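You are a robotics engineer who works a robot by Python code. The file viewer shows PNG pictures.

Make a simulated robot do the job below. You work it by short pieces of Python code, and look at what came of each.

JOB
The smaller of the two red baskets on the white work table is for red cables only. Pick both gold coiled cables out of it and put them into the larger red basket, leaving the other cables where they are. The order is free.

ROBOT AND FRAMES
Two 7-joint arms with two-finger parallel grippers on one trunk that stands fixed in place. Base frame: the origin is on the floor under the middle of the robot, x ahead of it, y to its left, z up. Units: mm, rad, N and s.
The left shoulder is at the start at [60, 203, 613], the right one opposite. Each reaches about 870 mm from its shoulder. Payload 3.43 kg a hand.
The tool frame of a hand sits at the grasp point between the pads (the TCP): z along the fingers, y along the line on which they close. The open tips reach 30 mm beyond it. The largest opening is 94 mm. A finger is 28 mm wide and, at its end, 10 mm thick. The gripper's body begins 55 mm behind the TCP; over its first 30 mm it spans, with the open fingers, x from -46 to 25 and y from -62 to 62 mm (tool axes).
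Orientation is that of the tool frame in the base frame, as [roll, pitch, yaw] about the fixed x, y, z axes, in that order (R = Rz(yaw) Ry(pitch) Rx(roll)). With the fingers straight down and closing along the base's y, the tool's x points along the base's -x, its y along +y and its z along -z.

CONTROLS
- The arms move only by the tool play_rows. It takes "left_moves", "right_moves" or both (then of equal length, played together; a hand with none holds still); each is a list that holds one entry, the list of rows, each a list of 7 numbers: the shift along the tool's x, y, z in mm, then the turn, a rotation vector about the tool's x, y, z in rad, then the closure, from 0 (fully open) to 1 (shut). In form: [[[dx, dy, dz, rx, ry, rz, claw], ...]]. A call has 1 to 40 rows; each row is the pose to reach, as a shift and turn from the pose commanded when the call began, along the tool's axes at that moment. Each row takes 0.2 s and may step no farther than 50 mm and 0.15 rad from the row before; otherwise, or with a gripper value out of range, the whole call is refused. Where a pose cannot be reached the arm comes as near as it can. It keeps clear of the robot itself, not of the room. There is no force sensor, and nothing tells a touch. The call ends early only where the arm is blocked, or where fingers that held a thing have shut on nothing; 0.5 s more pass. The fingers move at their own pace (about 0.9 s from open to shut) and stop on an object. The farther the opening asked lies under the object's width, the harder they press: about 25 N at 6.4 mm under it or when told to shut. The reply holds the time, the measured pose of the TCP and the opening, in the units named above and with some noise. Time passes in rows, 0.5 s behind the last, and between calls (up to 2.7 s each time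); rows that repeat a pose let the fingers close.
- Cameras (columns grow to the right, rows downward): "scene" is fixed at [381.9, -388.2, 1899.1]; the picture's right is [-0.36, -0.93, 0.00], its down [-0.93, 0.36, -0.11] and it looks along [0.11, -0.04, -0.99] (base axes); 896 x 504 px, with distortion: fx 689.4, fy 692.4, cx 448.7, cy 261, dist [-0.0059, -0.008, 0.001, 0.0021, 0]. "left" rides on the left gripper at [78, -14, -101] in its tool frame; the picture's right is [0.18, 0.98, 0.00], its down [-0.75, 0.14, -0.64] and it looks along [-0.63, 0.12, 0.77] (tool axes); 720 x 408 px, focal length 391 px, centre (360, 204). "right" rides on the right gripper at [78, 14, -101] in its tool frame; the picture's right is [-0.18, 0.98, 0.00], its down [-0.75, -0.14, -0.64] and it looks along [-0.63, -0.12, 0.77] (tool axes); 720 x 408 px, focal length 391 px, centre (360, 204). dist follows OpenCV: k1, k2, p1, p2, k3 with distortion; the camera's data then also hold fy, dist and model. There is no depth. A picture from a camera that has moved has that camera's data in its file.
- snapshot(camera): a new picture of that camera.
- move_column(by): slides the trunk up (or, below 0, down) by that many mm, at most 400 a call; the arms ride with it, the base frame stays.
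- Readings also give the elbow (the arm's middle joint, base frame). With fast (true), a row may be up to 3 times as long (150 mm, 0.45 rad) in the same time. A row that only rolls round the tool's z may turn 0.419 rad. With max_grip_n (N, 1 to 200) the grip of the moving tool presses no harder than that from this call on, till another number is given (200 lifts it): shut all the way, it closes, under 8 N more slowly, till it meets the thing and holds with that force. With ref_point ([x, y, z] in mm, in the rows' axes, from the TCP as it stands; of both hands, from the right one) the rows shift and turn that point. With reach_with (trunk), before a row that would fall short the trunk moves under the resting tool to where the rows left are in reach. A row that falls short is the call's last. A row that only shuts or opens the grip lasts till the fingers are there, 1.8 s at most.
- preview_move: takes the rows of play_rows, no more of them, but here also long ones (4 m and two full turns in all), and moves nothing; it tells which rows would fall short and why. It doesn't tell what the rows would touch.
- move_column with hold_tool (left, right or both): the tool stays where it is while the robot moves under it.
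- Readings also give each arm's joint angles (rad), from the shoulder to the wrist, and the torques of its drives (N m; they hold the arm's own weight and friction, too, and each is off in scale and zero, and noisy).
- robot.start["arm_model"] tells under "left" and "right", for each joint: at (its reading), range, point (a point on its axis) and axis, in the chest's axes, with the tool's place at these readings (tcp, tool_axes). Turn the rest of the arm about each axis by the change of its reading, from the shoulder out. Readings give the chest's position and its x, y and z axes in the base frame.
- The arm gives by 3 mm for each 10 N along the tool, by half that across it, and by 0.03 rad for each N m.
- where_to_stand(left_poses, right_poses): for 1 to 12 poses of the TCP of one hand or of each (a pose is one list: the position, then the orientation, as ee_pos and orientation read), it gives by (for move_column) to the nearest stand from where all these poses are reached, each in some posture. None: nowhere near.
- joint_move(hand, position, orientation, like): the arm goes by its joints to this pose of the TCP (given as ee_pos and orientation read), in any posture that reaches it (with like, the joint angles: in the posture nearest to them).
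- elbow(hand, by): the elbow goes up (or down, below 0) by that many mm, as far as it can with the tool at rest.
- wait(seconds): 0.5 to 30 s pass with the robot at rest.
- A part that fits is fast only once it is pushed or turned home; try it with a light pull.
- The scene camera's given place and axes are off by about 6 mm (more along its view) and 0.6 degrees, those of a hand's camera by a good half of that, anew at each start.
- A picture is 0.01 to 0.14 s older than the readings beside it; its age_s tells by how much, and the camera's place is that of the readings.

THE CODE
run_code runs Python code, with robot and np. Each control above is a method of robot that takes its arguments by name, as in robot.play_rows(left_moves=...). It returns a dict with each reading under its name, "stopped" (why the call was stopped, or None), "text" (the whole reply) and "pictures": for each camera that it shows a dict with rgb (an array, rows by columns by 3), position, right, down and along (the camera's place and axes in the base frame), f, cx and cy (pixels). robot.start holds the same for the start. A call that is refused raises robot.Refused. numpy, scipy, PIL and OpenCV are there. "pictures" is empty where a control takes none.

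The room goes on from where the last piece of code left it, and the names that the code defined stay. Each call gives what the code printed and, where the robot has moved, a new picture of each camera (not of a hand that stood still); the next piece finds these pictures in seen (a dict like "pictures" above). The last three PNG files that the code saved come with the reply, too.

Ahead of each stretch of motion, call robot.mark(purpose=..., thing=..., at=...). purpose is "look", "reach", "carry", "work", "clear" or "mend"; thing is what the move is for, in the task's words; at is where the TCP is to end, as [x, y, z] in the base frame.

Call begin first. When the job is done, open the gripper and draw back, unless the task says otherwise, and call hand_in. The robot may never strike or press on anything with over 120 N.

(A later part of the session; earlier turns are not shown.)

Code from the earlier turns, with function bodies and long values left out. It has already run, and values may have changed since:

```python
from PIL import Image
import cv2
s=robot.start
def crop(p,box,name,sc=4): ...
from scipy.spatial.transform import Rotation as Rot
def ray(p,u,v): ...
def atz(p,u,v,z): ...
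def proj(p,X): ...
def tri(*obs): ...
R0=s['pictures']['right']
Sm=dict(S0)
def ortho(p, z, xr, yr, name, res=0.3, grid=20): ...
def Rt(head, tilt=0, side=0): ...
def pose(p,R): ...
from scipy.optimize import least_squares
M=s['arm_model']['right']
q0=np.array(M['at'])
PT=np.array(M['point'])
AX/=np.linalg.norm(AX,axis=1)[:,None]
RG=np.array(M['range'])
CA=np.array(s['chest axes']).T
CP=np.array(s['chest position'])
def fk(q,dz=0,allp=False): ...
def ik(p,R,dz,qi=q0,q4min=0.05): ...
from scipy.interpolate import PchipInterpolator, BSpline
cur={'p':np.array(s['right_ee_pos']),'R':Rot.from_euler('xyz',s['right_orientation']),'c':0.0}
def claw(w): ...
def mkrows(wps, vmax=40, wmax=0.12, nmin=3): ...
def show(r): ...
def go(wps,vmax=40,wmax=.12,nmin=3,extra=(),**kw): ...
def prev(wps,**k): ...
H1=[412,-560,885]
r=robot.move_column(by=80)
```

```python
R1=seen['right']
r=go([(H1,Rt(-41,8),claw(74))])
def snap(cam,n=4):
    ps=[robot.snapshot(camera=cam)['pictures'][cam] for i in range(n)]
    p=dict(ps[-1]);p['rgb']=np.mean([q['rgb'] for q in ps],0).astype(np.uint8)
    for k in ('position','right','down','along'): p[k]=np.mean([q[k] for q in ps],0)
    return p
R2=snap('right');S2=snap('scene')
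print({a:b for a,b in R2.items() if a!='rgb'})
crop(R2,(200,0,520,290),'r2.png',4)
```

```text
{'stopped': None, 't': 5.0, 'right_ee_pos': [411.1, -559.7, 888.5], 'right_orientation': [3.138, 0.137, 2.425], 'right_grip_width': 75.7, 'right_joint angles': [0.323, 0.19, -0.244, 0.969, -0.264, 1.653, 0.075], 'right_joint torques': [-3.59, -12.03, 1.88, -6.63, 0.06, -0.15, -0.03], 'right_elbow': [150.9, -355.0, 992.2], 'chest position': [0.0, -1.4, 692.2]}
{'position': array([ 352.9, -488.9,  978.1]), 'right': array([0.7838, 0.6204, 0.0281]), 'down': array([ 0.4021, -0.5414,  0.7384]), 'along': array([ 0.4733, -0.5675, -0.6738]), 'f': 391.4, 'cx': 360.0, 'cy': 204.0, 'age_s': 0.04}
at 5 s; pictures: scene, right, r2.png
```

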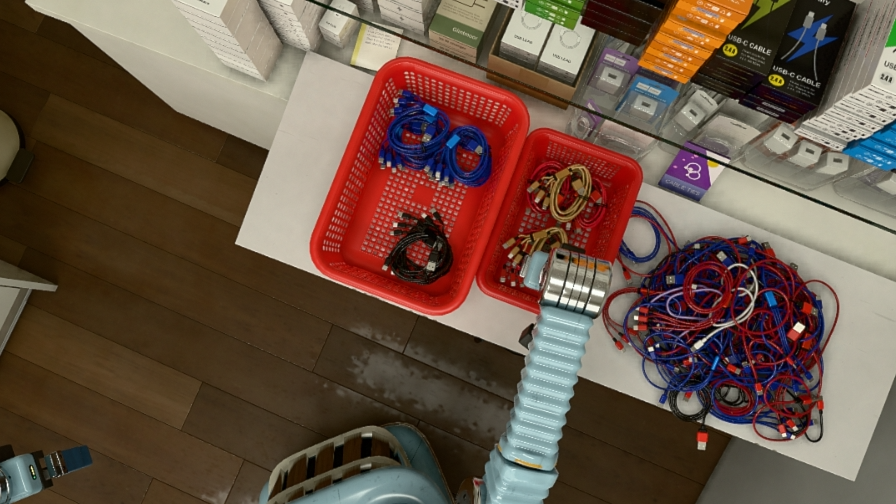

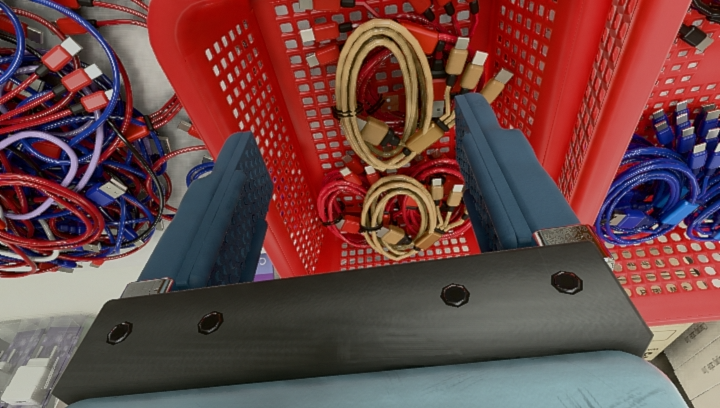

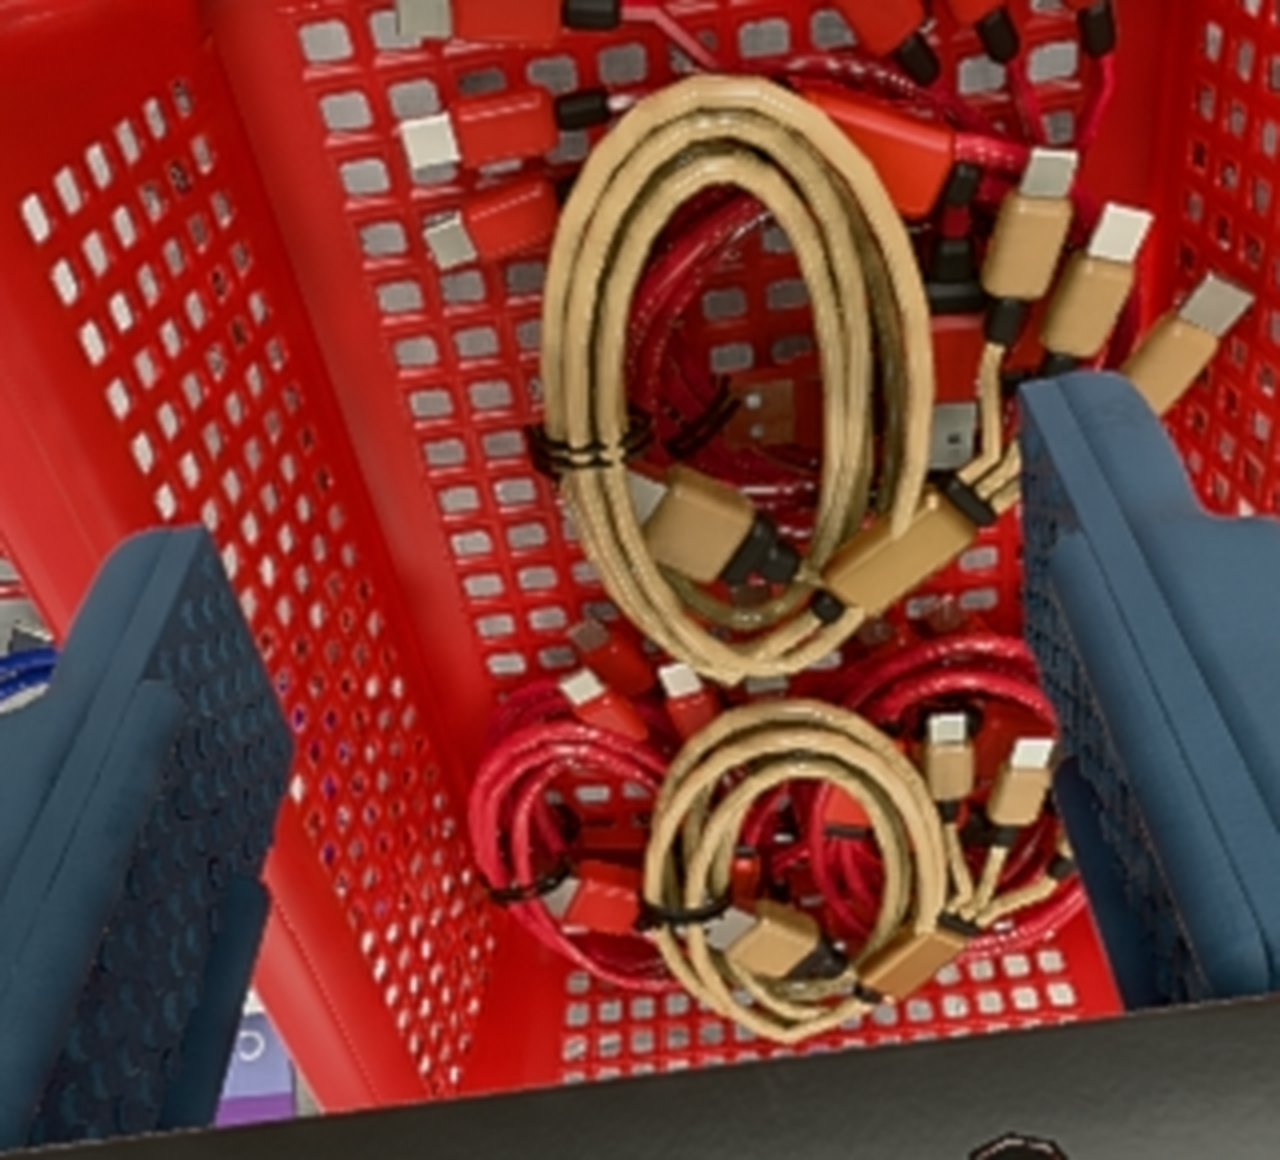

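```python
F={'Amid':((228,704),(1120,232)),'Aout':((203,654),(1216,305)),'Ain':((247,742),(1048,173)),'Aspl':((375,600),(895,555)),'Ausb':((456,660),(705,525)),'Atie':((483,735),(585,452)),
'redw':((468,871),(428,141)),'redg':((440,922),(422,15)),'redg2':((490,830),(448,240)),'Bmid':((362,424),(1032,752)),'Bin':((398,460),(947,728)),'Bspl':((488,293),(912,958)),'Busb':((563,345),(775,940)),'Btie':((590,408),(683,918)),'redw2':((517,553),(680,680)),'redusb':((652,402),(605,895)),'redtie':((680,447),(530,890)),'redspl':((292,770),(900,155))}
for k,(a,b) in F.items():
    print(k,tri((Sm,465+a[0]/5,115+a[1]/5),(R2,200+b[0]/4,b[1]/4)))
print('tcp',R2['position']-cur['R'].apply([78,14,-101]))
crop(R1,(0,210,130,400),'r1.png',6)
a=ortho(R2,765,(380,620),(-740,-500),'o3.png',res=.22)
b=ortho(Sm,765,(380,620),(-740,-500),'o4.png',res=.22)
```

```text
Amid (array([ 473.7, -529.5,  776.3]), [2.9, 2.9])
Aout (array([ 491.6, -527.6,  779.1]), [2.9, 2.9])
Ain (array([ 460. , -530.6,  775. ]), [3.2, 3.2])
Aspl (array([ 489.2, -588.2,  774.3]), [2.7, 2.7])
Ausb (array([ 462.6, -606.2,  768.5]), [3.6, 3.6])
Atie (array([ 436.5, -604.7,  771.6]), [3.6, 3.6])
redw (array([ 396.8, -589.6,  742.2]), [2.5, 2.5])
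redg (array([ 384.9, -572.9,  748.5]), [3.2, 3.2])
redg2 (array([ 407.3, -601.1,  743. ]), [3.1, 3.1])
Bmid (array([ 545.5, -606.8,  771.8]), [2.5, 2.5])
Bin (array([ 530.5, -614.1,  768.4]), [2.6, 2.6])
Bspl (array([ 570.9, -662.8,  774.2]), [1.7, 1.7])
Busb (array([ 546.7, -680.4,  769.4]), [2.2, 2.2])
Btie (array([ 522.3, -680.6,  774.3]), [0.8, 0.8])
redw2 (array([ 488.8, -642.1,  757.3]), [2.4, 2.4])
redusb (array([ 520.2, -705.8,  752.5]), [1.9, 1.9])
redtie (array([ 501.5, -707.4,  759. ]), [1.2, 1.2])
redspl (array([ 447.1, -543. ,  763.9]), [2.7, 2.7])
tcp [ 412.61819041 -559.36241283  888.93842693]
at 5 s; pictures: r1.png, o3.png, o4.png
```

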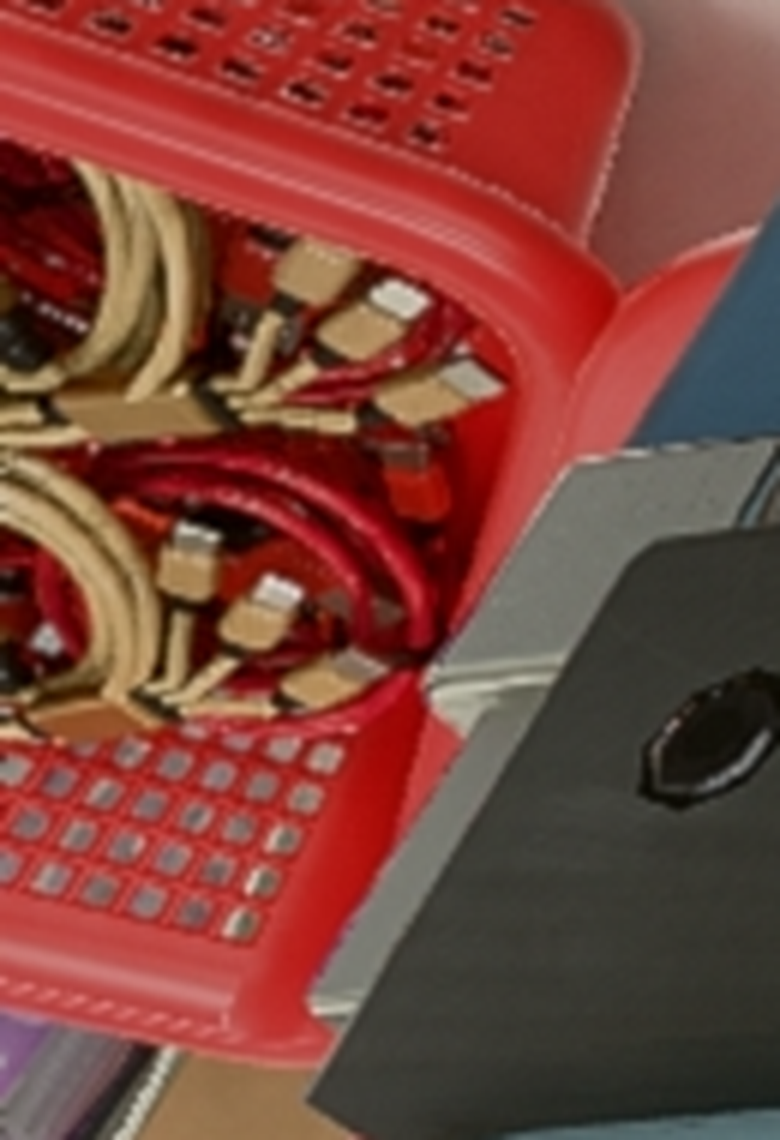

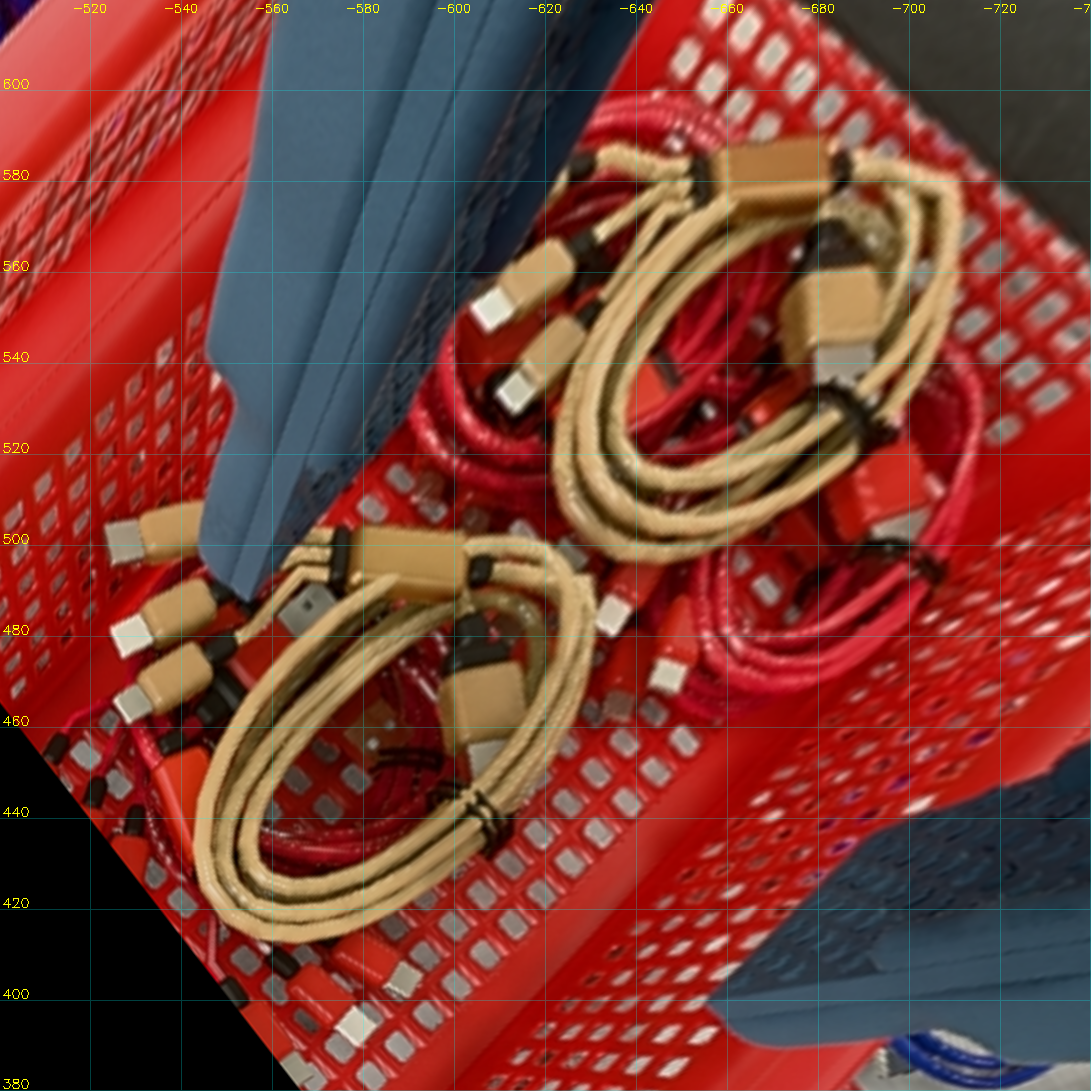

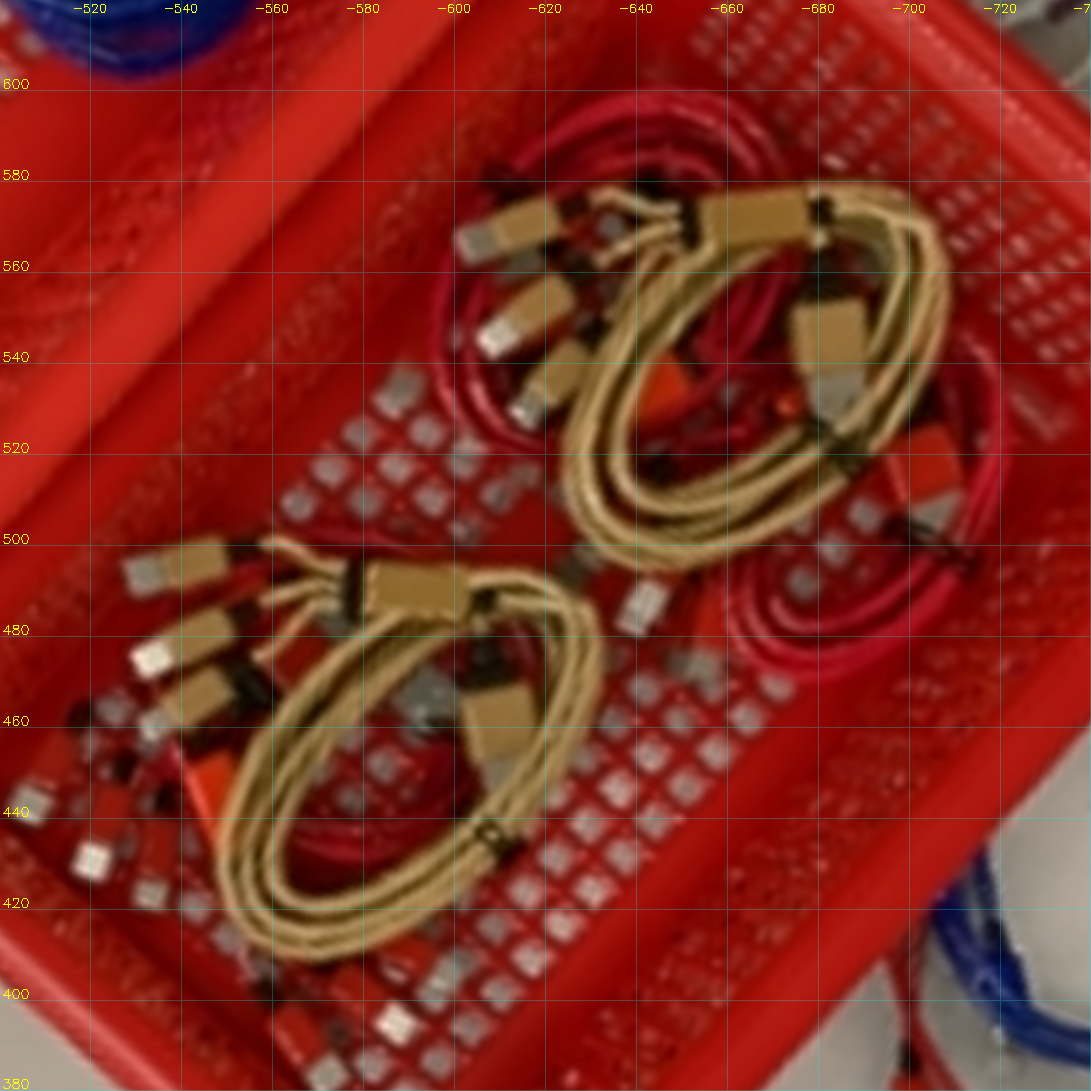

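```python
Rs=Rot.from_euler('xyz',s['right_orientation']);Ps=np.array(s['right_ee_pos'])
CAMT={'position':Rs.inv().apply(R0['position']-Ps),'right':Rs.inv().apply(R0['right']),'down':Rs.inv().apply(R0['down']),'along':Rs.inv().apply(R0['along']),'f':391.4,'cx':360,'cy':204}
print(CAMT)
CAMT['position']=np.array([78,14,-101.])
tips=np.array([[14,-47.1,30],[-14,-47.1,30],[14,47.1,30],[-14,47.1,30]]);tipuv=np.array([[229.4,134.6],[254,190],[480.6,91.4],[479.4,157]])
print(proj(CAMT,tips).round(1)); print([atz(CAMT,*uv,30).round(1) for uv in tipuv])
def adj(p,d):
    B=np.stack([p['right'],p['down'],p['along']],1);B2=B@Rot.from_rotvec(d[3:]/1000).as_matrix()
    q=dict(p);q.update(position=p['position']+B@d[:3],right=B2[:,0],down=B2[:,1],along=B2[:,2]);return q
PIC={'S':Sm,'R0':R0,'R1':R1,'R2':R2}
OBS={k:{'S':(465+a[0]/5,115+a[1]/5),'R2':(200+b[0]/4,b[1]/4)} for k,(a,b) in F.items()}
OBS['Bout']={'S':(465+325/5,115+374/5)}
for k,a in {'Amid':(398,298),'Aout':(472,380),'Aspl':(130,410),'Bin':(195,533),'Bmid':(276,590),'Bout':(357,665),'Bspl':(88,722)}.items(): OBS[k]['R1']=(a[0]/6,210+a[1]/6)
def bundle():
    ks=list(OBS);X0=np.array([tri(*[(PIC[c],*uv) for c,uv in OBS[k].items()])[0] for k in ks])
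    def f(x):
        C={c:adj(p,x[:6] if c[0]=='S' else x[6:12]) for c,p in PIC.items()};X=x[12:].reshape(-1,3)
        e=[x[:6]/[4,4,7,7,7,7],x[6:12]/[2,2,3,4,4,4],(proj(adj(CAMT,x[6:12]),tips)-tipuv).ravel()/2.]
        for i,k in enumerate(ks):
            for c,uv in OBS[k].items(): e.append((proj(C[c],X[i])[0]-uv)/(.4 if c[0]=='S' else 1.))
        return np.concatenate(e)
    r=least_squares(f,np.r_[np.zeros(12),X0.ravel()],loss='soft_l1')
    print('cam',r.x[:12].round(1),'rms',np.sqrt(np.mean(r.fun**2)).round(2),'tips',(r.fun[12:20]*2).round(1))
    return r.x[:6],r.x[6:12],dict(zip(ks,r.x[12:].reshape(-1,3).round(1)))
dS,dR,PX=bundle()
for k,v in PX.items(): print(k,v)
```

```text
{'position': array([  78.07755375,   15.16202115, -101.84625038]), 'right': array([-1.86065732e-01,  9.82504641e-01, -9.50855482e-04]), 'down': array([-0.75343274, -0.14332339, -0.6417263 ]), 'along': array([-0.63067692, -0.11868203,  0.7669597 ]), 'f': 391.4, 'cx': 360, 'cy': 204}
[[232.5 132.4]
 [258.4 189.8]
 [486.7  88. ]
 [485.4 154.6]]
[array([ 13.3, -48.6,  30. ]), array([-13.7, -48.9,  30. ]), array([13.1, 45. , 30. ]), array([-14.7,  44.8,  30. ])]
cam [-1.8 -0.1  2.1  0.7 -6.1 10.8  0.7 -0.5 -1.3  0.3  7.2 -2.4] rms 0.5 tips [-0.5 -0.7  0.6  0.9  0.2 -0.3  0.3 -0.2]
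Amid [ 476.6 -524.5  773.3]
Aout [ 494.9 -522.6  775.8]
Ain [ 463.  -525.6  771.4]
Aspl [ 489.9 -581.8  777.3]
Ausb [ 462.8 -598.8  773.2]
Atie [ 436.5 -596.4  778.8]
redw [ 397.  -579.2  757.7]
redg [ 385.3 -562.3  767.2]
redg2 [ 407.4 -591.   756.1]
Bmid [ 546.6 -601.   772.7]
Bin [ 531.3 -608.   769.9]
Bspl [ 570.5 -655.7  778.1]
Busb [ 546.3 -672.8  773.2]
Btie [ 522.2 -672.1  778.8]
redw2 [ 488.6 -634.1  762.4]
redusb [ 519.5 -696.9  757.8]
redtie [ 500.9 -698.   764.8]
redspl [ 449.2 -538.   762.6]
Bout [ 565.8 -595.5  776.4]
at 5 s; pictures: none, as the robot has not moved
```

```python
def side(pa,boxa,sa,pb,boxb,sb,name,flip=False):
    a=Image.fromarray(pa['rgb']).crop(boxa);a=a.resize((a.width*sa,a.height*sa),Image.LANCZOS)
    b=Image.fromarray(pb['rgb']).crop(boxb);b=b.resize((b.width*sb,b.height*sb),Image.LANCZOS)
    o=Image.new('RGB',(a.width+b.width,max(a.height,b.height)));o.paste(a,(0,0));o.paste(b,(a.width,0));o.save(name)
Sa=adj(Sm,dS);Ra=adj(R2,dR)
def pair(z,xr,yr,name,res,ps):
    Image.fromarray(np.hstack([ortho(p,z,xr,yr,None,res=res) for p in ps])).save(name)
pair(755,(240,460),(-800,-600),'p1.png',.25,(Sa,Ra))
pair(755,(540,760),(-600,-400),'p2.png',.25,(Sa,Ra))
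pair(740,(360,580),(-700,-500),'p3.png',.25,(Sa,Ra))
```

```text
at 5 s; pictures: p1.png, p2.png, p3.png
```

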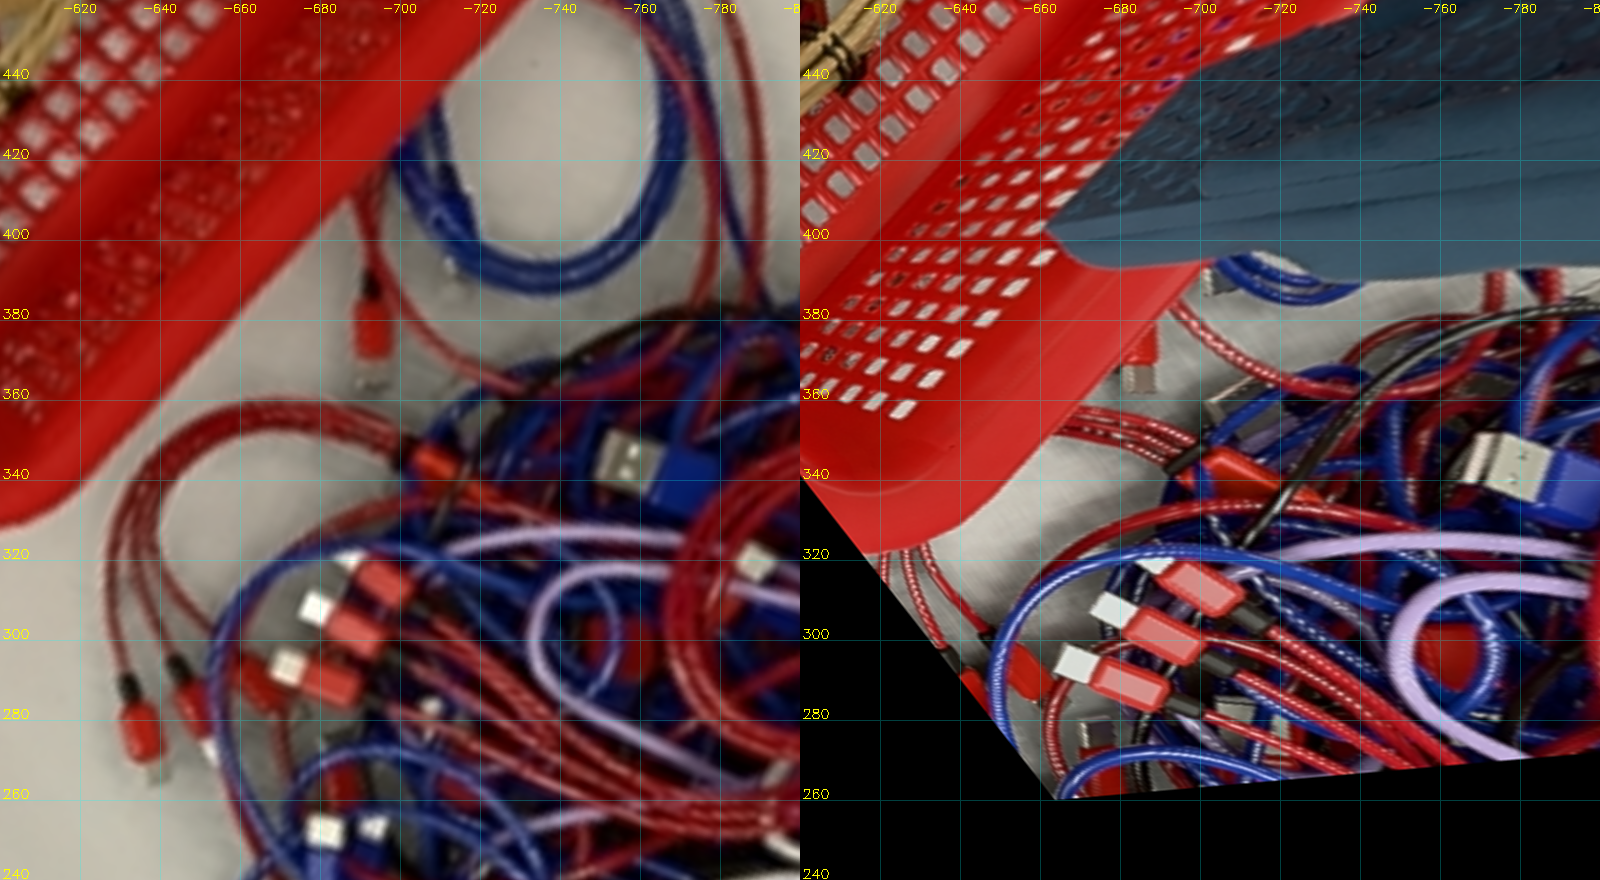

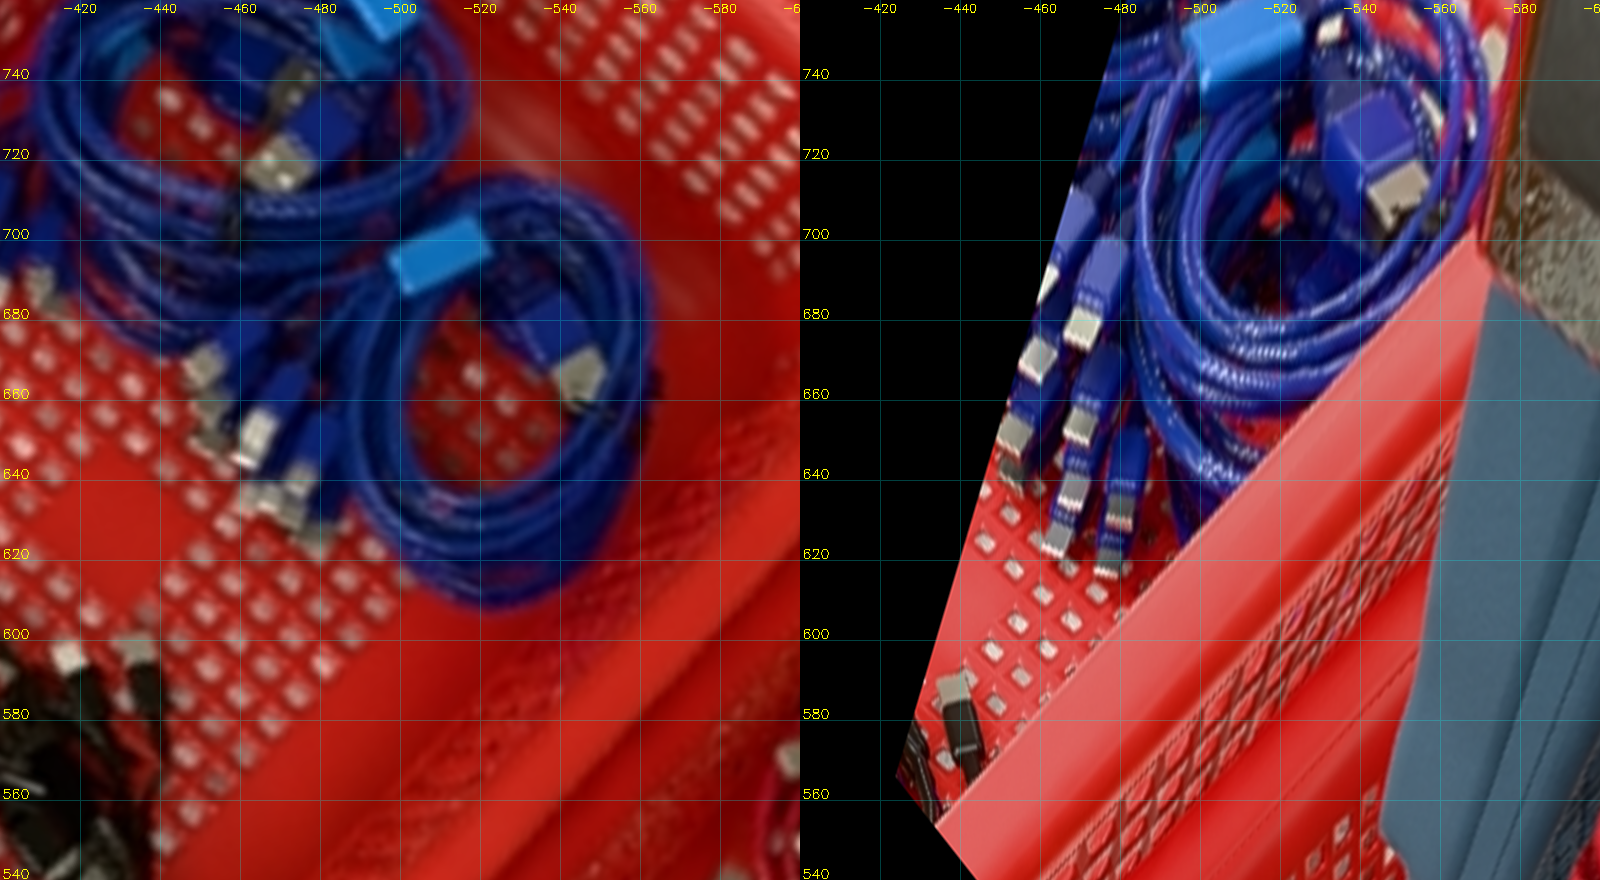

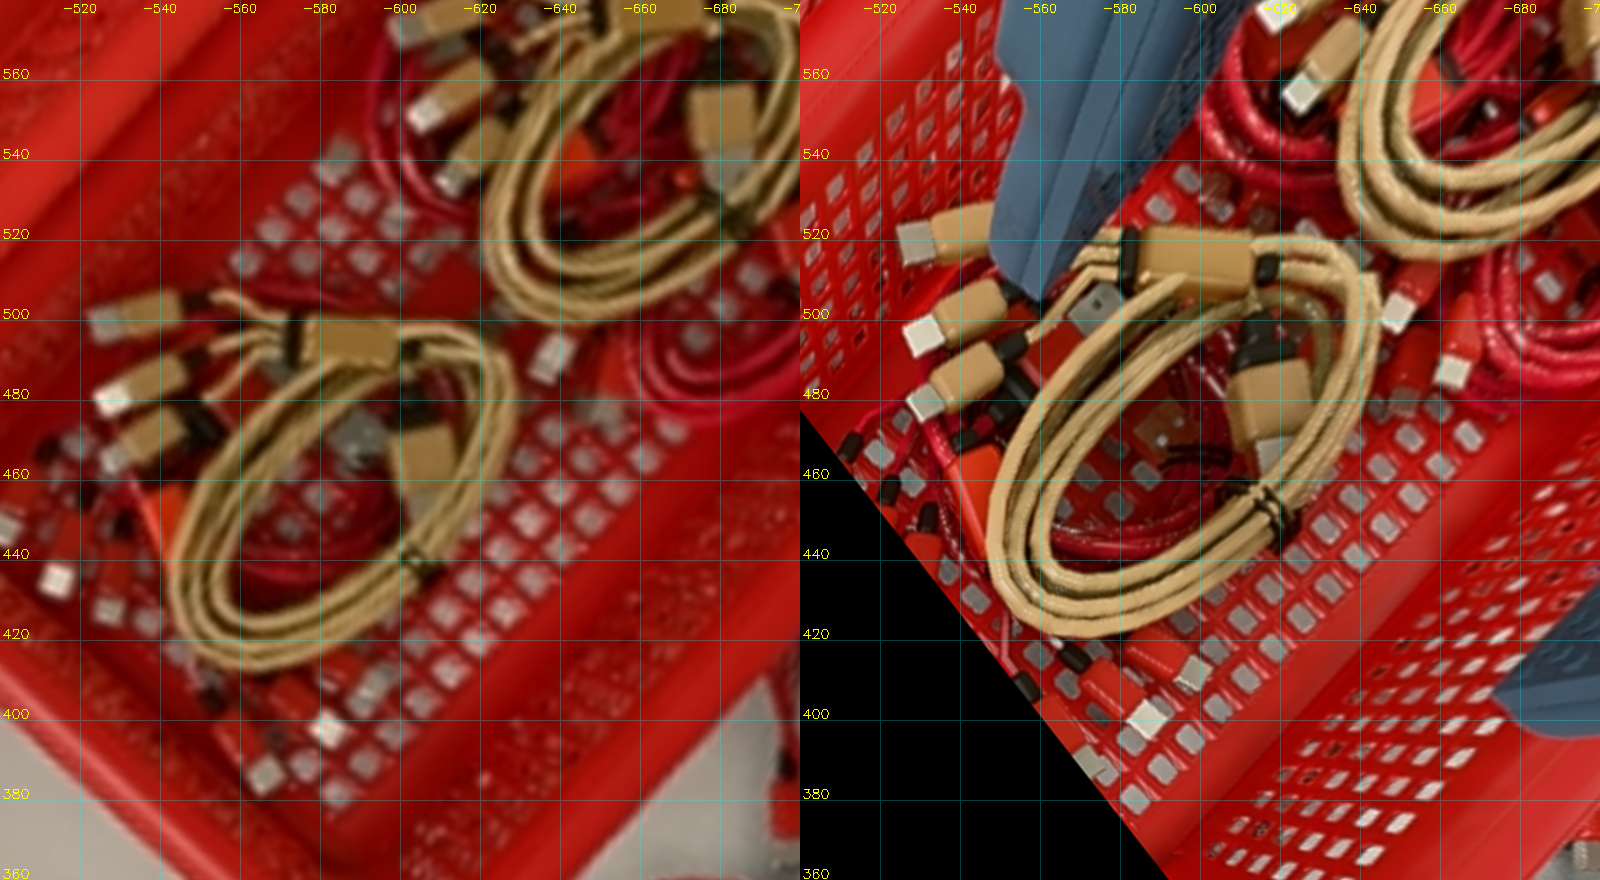

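```python
def addp(name,z,xr,yr,res,ps,names,uvs):
    o=OBS.setdefault(name,{})
    for i,(p,nm,(u,v)) in enumerate(zip(ps,names,uvs)):
        u-=i*round((yr[1]-yr[0])/res)
        o[nm]=tuple(proj(p,[xr[1]-v*res,yr[1]-u*res,z])[0]+.5)
for i,uv in enumerate([((317,608),(1114,611)),((289,667),(1078,664)),((631,461),(1517,470)),((371,376),(1140,378))]): addp('pl%d'%i,755,(240,460),(-800,-600),.25,(Sa,Ra),('S','R2'),uv)
for i,uv in enumerate([((440,256),(1243,35)),((579,372),(1398,186)),((138,647),(953,688))]): addp('lb%d'%i,755,(540,760),(-600,-400),.25,(Sa,Ra),('S','R2'),uv)
for i,uv in enumerate([((337,795),(1136,800)),((672,430),(1468,436)),((477,641),(1273,648)),((589,520),(1384,527)),((527,522),(1324,527))]): addp('fl%d'%i,740,(360,580),(-700,-500),.25,(Sa,Ra),('S','R2'),uv)
dS,dR,PX=bundle()
for k,v in PX.items(): print(k,v)
Sa=adj(Sm,dS);Ra=adj(R2,dR)
def foot(im,p,z,xr,yr,res,tip,R,w):
    for sg in (1,-1):
        C=np.array([tip+R.apply([x,sg*y,0]) for x,y in [(14,w/2),(-14,w/2),(-14,w/2+10),(14,w/2+10)]])
        pts=np.stack([(yr[1]-C[:,1])/res,(xr[1]-C[:,0])/res],1).astype(np.int32)
        cv2.polylines(im,[pts],True,(0,255,0),2)
    return im
def plan(ps,z,tip,R,w,name,half=70,res=.2):
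    tip=np.array(tip,float);xr=(tip[0]-half+15,tip[0]+half+15);yr=(tip[1]-half,tip[1]+half)
    ps=[dict(p,cx=p['cx']-.5,cy=p['cy']-.5) for p in ps]
    Image.fromarray(np.hstack([foot(ortho(p,z,xr,yr,None,res=res,grid=10),p,z,xr,yr,res,tip,R,w) for p in ps])).save(name)
plan((Sa,Ra),775,(426,-583,763),Rt(-55,4),29,'pa.png')
```

```text
cam [-1.   0.6  3.5  1.6 -6.7 10.1  0.6 -0.3 -1.2  1.1  7.7 -2.8] rms 0.47 tips [-0.6 -0.8  0.5  0.9  0.2 -0.4  0.3 -0.2]
Amid [ 477.  -524.6  772.7]
Aout [ 495.3 -522.7  775.2]
Ain [ 463.4 -525.8  770.5]
Aspl [ 490.3 -582.   776.8]
Ausb [ 463.2 -599.   772.5]
Atie [ 437.  -596.7  777.9]
redw [ 397.4 -579.7  756.2]
redg [ 385.7 -562.8  765.5]
redg2 [ 407.8 -591.4  754.9]
Bmid [ 547.  -601.   772.2]
Bin [ 531.8 -608.   769.3]
Bspl [ 570.9 -655.7  777.6]
Busb [ 546.7 -672.9  772.7]
Btie [ 522.7 -672.1  778.4]
redw2 [ 489.1 -634.3  761.8]
redusb [ 519.9 -697.   757.3]
redtie [ 501.4 -698.   764.3]
redspl [ 449.7 -538.2  761.4]
Bout [ 566.2 -595.5  775.9]
pl0 [ 307.4 -680.   753.4]
pl1 [ 292.8 -674.2  749.3]
pl2 [ 344.6 -750.8  776.9]
pl3 [ 366.1 -696.5  742.3]
lb0 [ 684.7 -506.5  792.7]
lb1 [ 657.3 -539.9  790.3]
lb2 [ 599.3 -435.7  744.6]
fl0 [ 380.7 -585.3  736.8]
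fl1 [ 472.2 -668.6  738.2]
fl2 [ 419.4 -620.4  736.3]
fl3 [ 449.8 -648.2  737.1]
fl4 [ 449.2 -632.3  738.2]
at 5 s; pictures: pa.png
```

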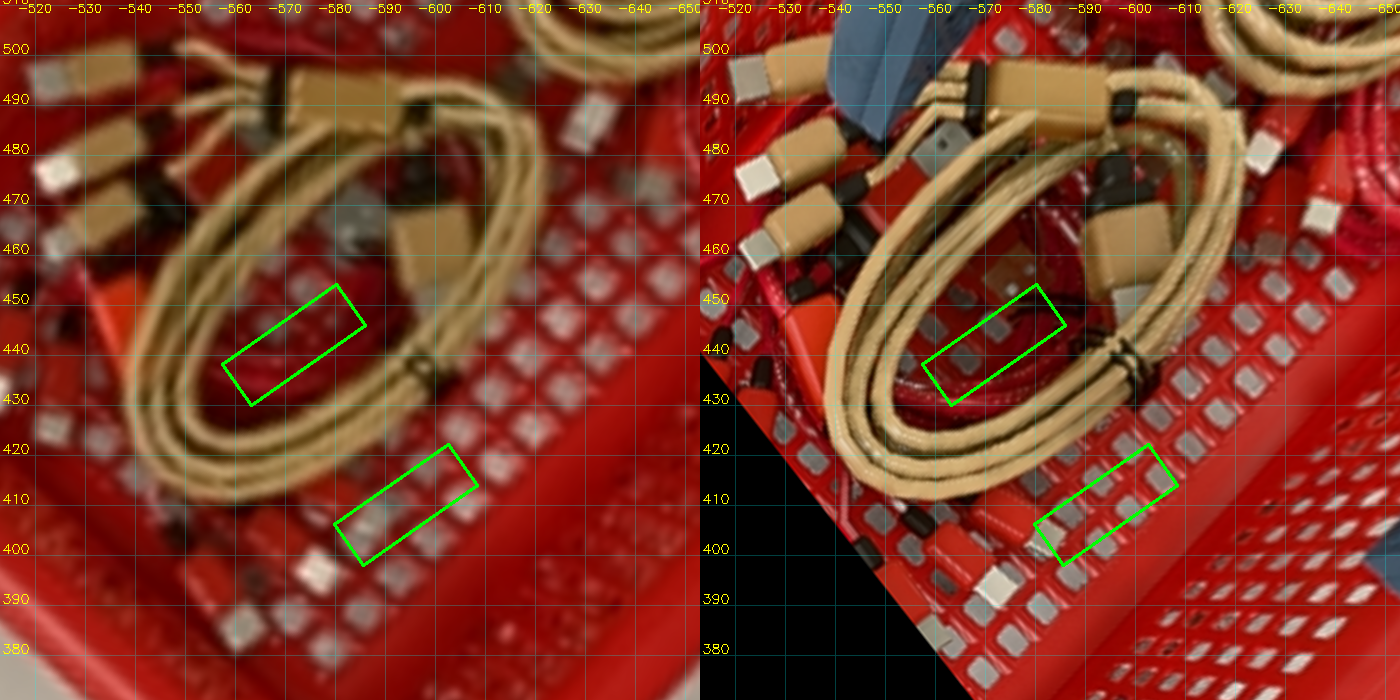

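```python
BT=np.stack([CAMT['right'],CAMT['down'],CAMT['along']],1)
al=np.array([-78,-14,95.]);al/=np.linalg.norm(al);print(al,BT[:,2])
def tcp_of(p):
    return p['position']-cur['R'].apply([78,14,-101])
def tcp4tip(tip,R): return np.array(tip,float)-R.apply([0,0,30])
cur['p']=tcp_of(R2)
RA=Rt(-55,4);GA=tcp4tip((426.5,-583,764),RA)
robot.mark(purpose='reach',thing='near gold coiled cable in the smaller red basket',at=[float(x) for x in GA])
r=go([(GA+[0,0,34],RA,claw(29))],vmax=22,wmax=.08,nmin=5)
R3=snap('right',6);print(tcp_of(R3),cur['p'],RA.as_euler('xyz'))
crop(R3,(220,40,560,290),'r3.png',4)
plan((Ra,adj(R3,dR)),775,(426.5,-583,763),RA,29,'pa.png')
```

```text
[-0.63048961 -0.1131648   0.76790402] [-0.63067692 -0.11868203  0.7669597 ]
{'stopped': None, 't': 6.7, 'right_ee_pos': [423.3, -582.2, 826.6], 'right_orientation': [3.137, 0.072, 2.183], 'right_grip_width': 28.8, 'right_joint angles': [0.374, 0.274, -0.293, 1.021, -0.215, 1.569, 0.274], 'right_joint torques': [-3.37, -13.24, 1.45, -6.91, 0.13, -0.05, -0.05], 'right_elbow': [175.6, -367.8, 976.1], 'chest position': [3.0, -0.2, 692.7]}
[ 424.60292918 -581.5395443   826.88703588] [ 425.29967991 -581.28576526  827.92692151] [3.14159265 0.06981317 2.18166156]
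at 7 s; pictures: scene, right, r3.png, pa.png
```

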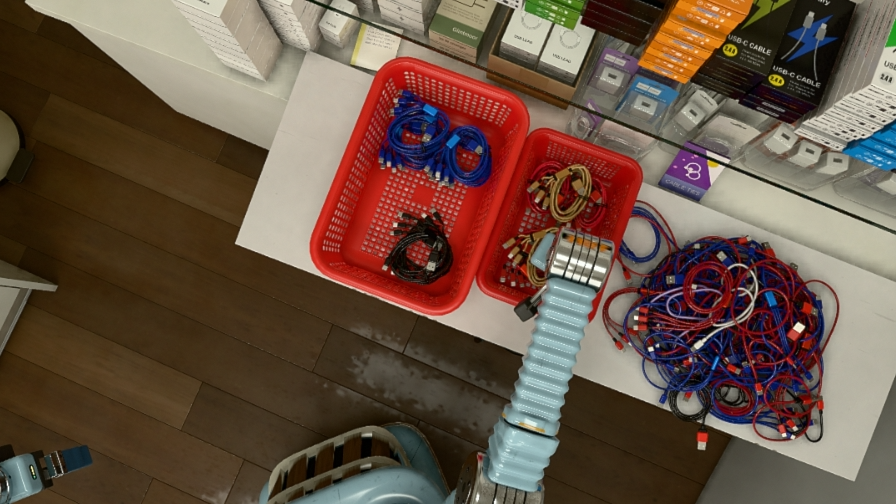

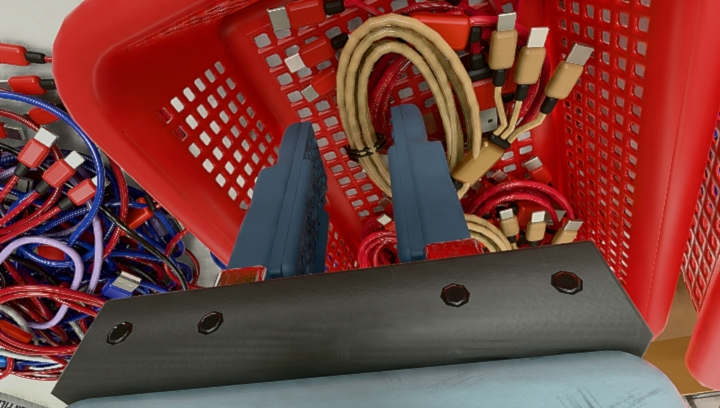

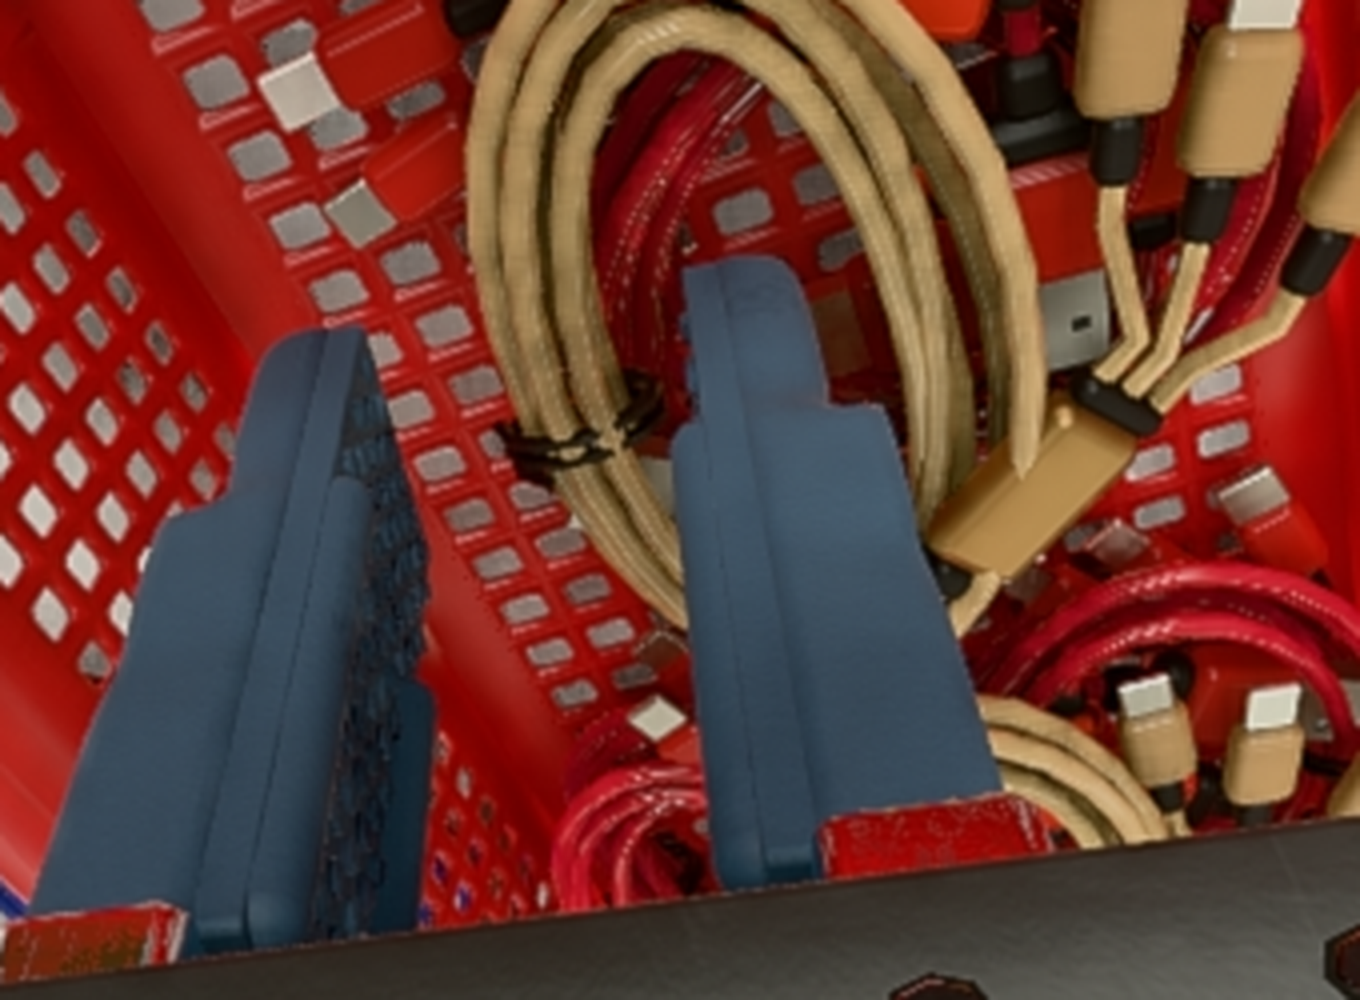

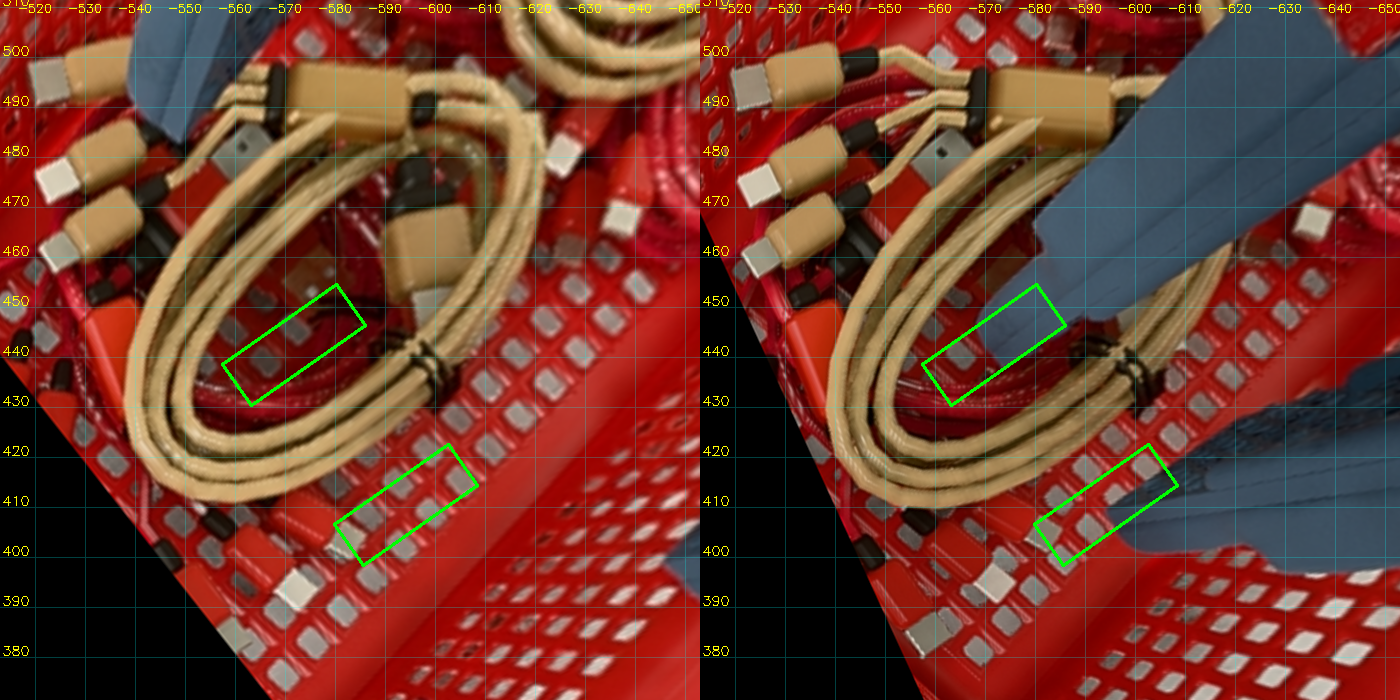

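```python
PIC['R3']=R3
for k,uv in {'Amid':(537.5,37.7),'Aout':(578.7,55),'Ain':(506.5,22),'redw':(295,63),'redg2':(310,93.3),'Bin':(506.3,213.5),'Bmid':(538,216.8),'Atie':(365,151.8),'pl0':(74,160),'pl1':(46,138),'pl2':(126,282)}.items():
    OBS[k]['R3']=uv; print(k,tri((adj(R2,dR),*OBS[k]['R2']),(adj(R3,dR),*uv)))
dS,dR,PX=bundle()
for k,v in PX.items(): print(k,v)
Sa=adj(Sm,dS);Ra=adj(R2,dR);Rb=adj(R3,dR)
for z in (805,820,835): pair(z,(340,700),(-720,-420),'rim%d.png'%z,.55,(Sa,Ra,Rb))
```

```text
Amid (array([ 480.3, -525.9,  766. ]), [0.5, 0.5])
Aout (array([ 515.2, -527.4,  746. ]), [0.5, 0.5])
Ain (array([ 455.8, -523.4,  784.3]), [0.4, 0.4])
redw (array([ 395.6, -577.1,  763.5]), [0.0, 0.0])
redg2 (array([ 406.1, -588. ,  762.4]), [0.1, 0.1])
Bin (array([ 533. , -609.3,  767.8]), [0.6, 0.6])
Bmid (array([ 550.5, -603.4,  768.6]), [0.4, 0.4])
Atie (array([ 435.3, -593.7,  782.9]), [0.0, 0.0])
pl0 (array([ 308.2, -676.9,  757.3]), [0.2, 0.2])
pl1 (array([ 294. , -671.2,  753.3]), [0.2, 0.2])
pl2 (array([ 343.8, -751.7,  775.9]), [0.4, 0.4])
cam [-0.6  0.9 11.7  0.4 -6.1 10.9  1.  -0.  -2.   3.3  4.6 -3.6] rms 0.52 tips [ 0.4 -0.5  1.3  0.9 -0.3  0.2 -0.   0.1]
Amid [ 475.1 -524.4  774.3]
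Aout [ 493.2 -522.6  776.4]
Ain [ 461.6 -525.2  772.3]
Aspl [ 488.1 -580.8  779. ]
Ausb [ 461.3 -597.7  774.8]
Atie [ 435.6 -595.   780.8]
redw [ 395.5 -577.9  761.1]
redg [ 384.6 -561.8  768. ]
redg2 [ 406.3 -590.   758.3]
Bmid [ 544.2 -599.9  774.1]
Bin [ 529.1 -606.9  771.3]
Bspl [ 567.8 -654.   779.9]
Busb [ 544.  -671.   774.7]
Btie [ 520.1 -670.2  780.4]
redw2 [ 486.9 -632.7  764.1]
redusb [ 517.4 -694.9  759.5]
redtie [ 499.  -695.9  766.5]
redspl [ 448.  -537.3  764. ]
Bout [ 563.4 -594.4  778. ]
pl0 [ 306.9 -677.7  756.8]
pl1 [ 292.5 -672.   752.7]
pl2 [ 343.5 -748.4  778.4]
pl3 [ 364.9 -694.3  745. ]
lb0 [ 680.9 -506.3  794.1]
lb1 [ 653.7 -539.4  791.9]
lb2 [ 596.2 -436.   746.9]
fl0 [ 379.6 -584.1  739.3]
fl1 [ 470.1 -666.7  740.6]
fl2 [ 417.9 -618.9  738.8]
fl3 [ 447.9 -646.4  739.6]
fl4 [ 447.4 -630.8  740.7]
at 7 s; pictures: rim805.png, rim820.png, rim835.png
```

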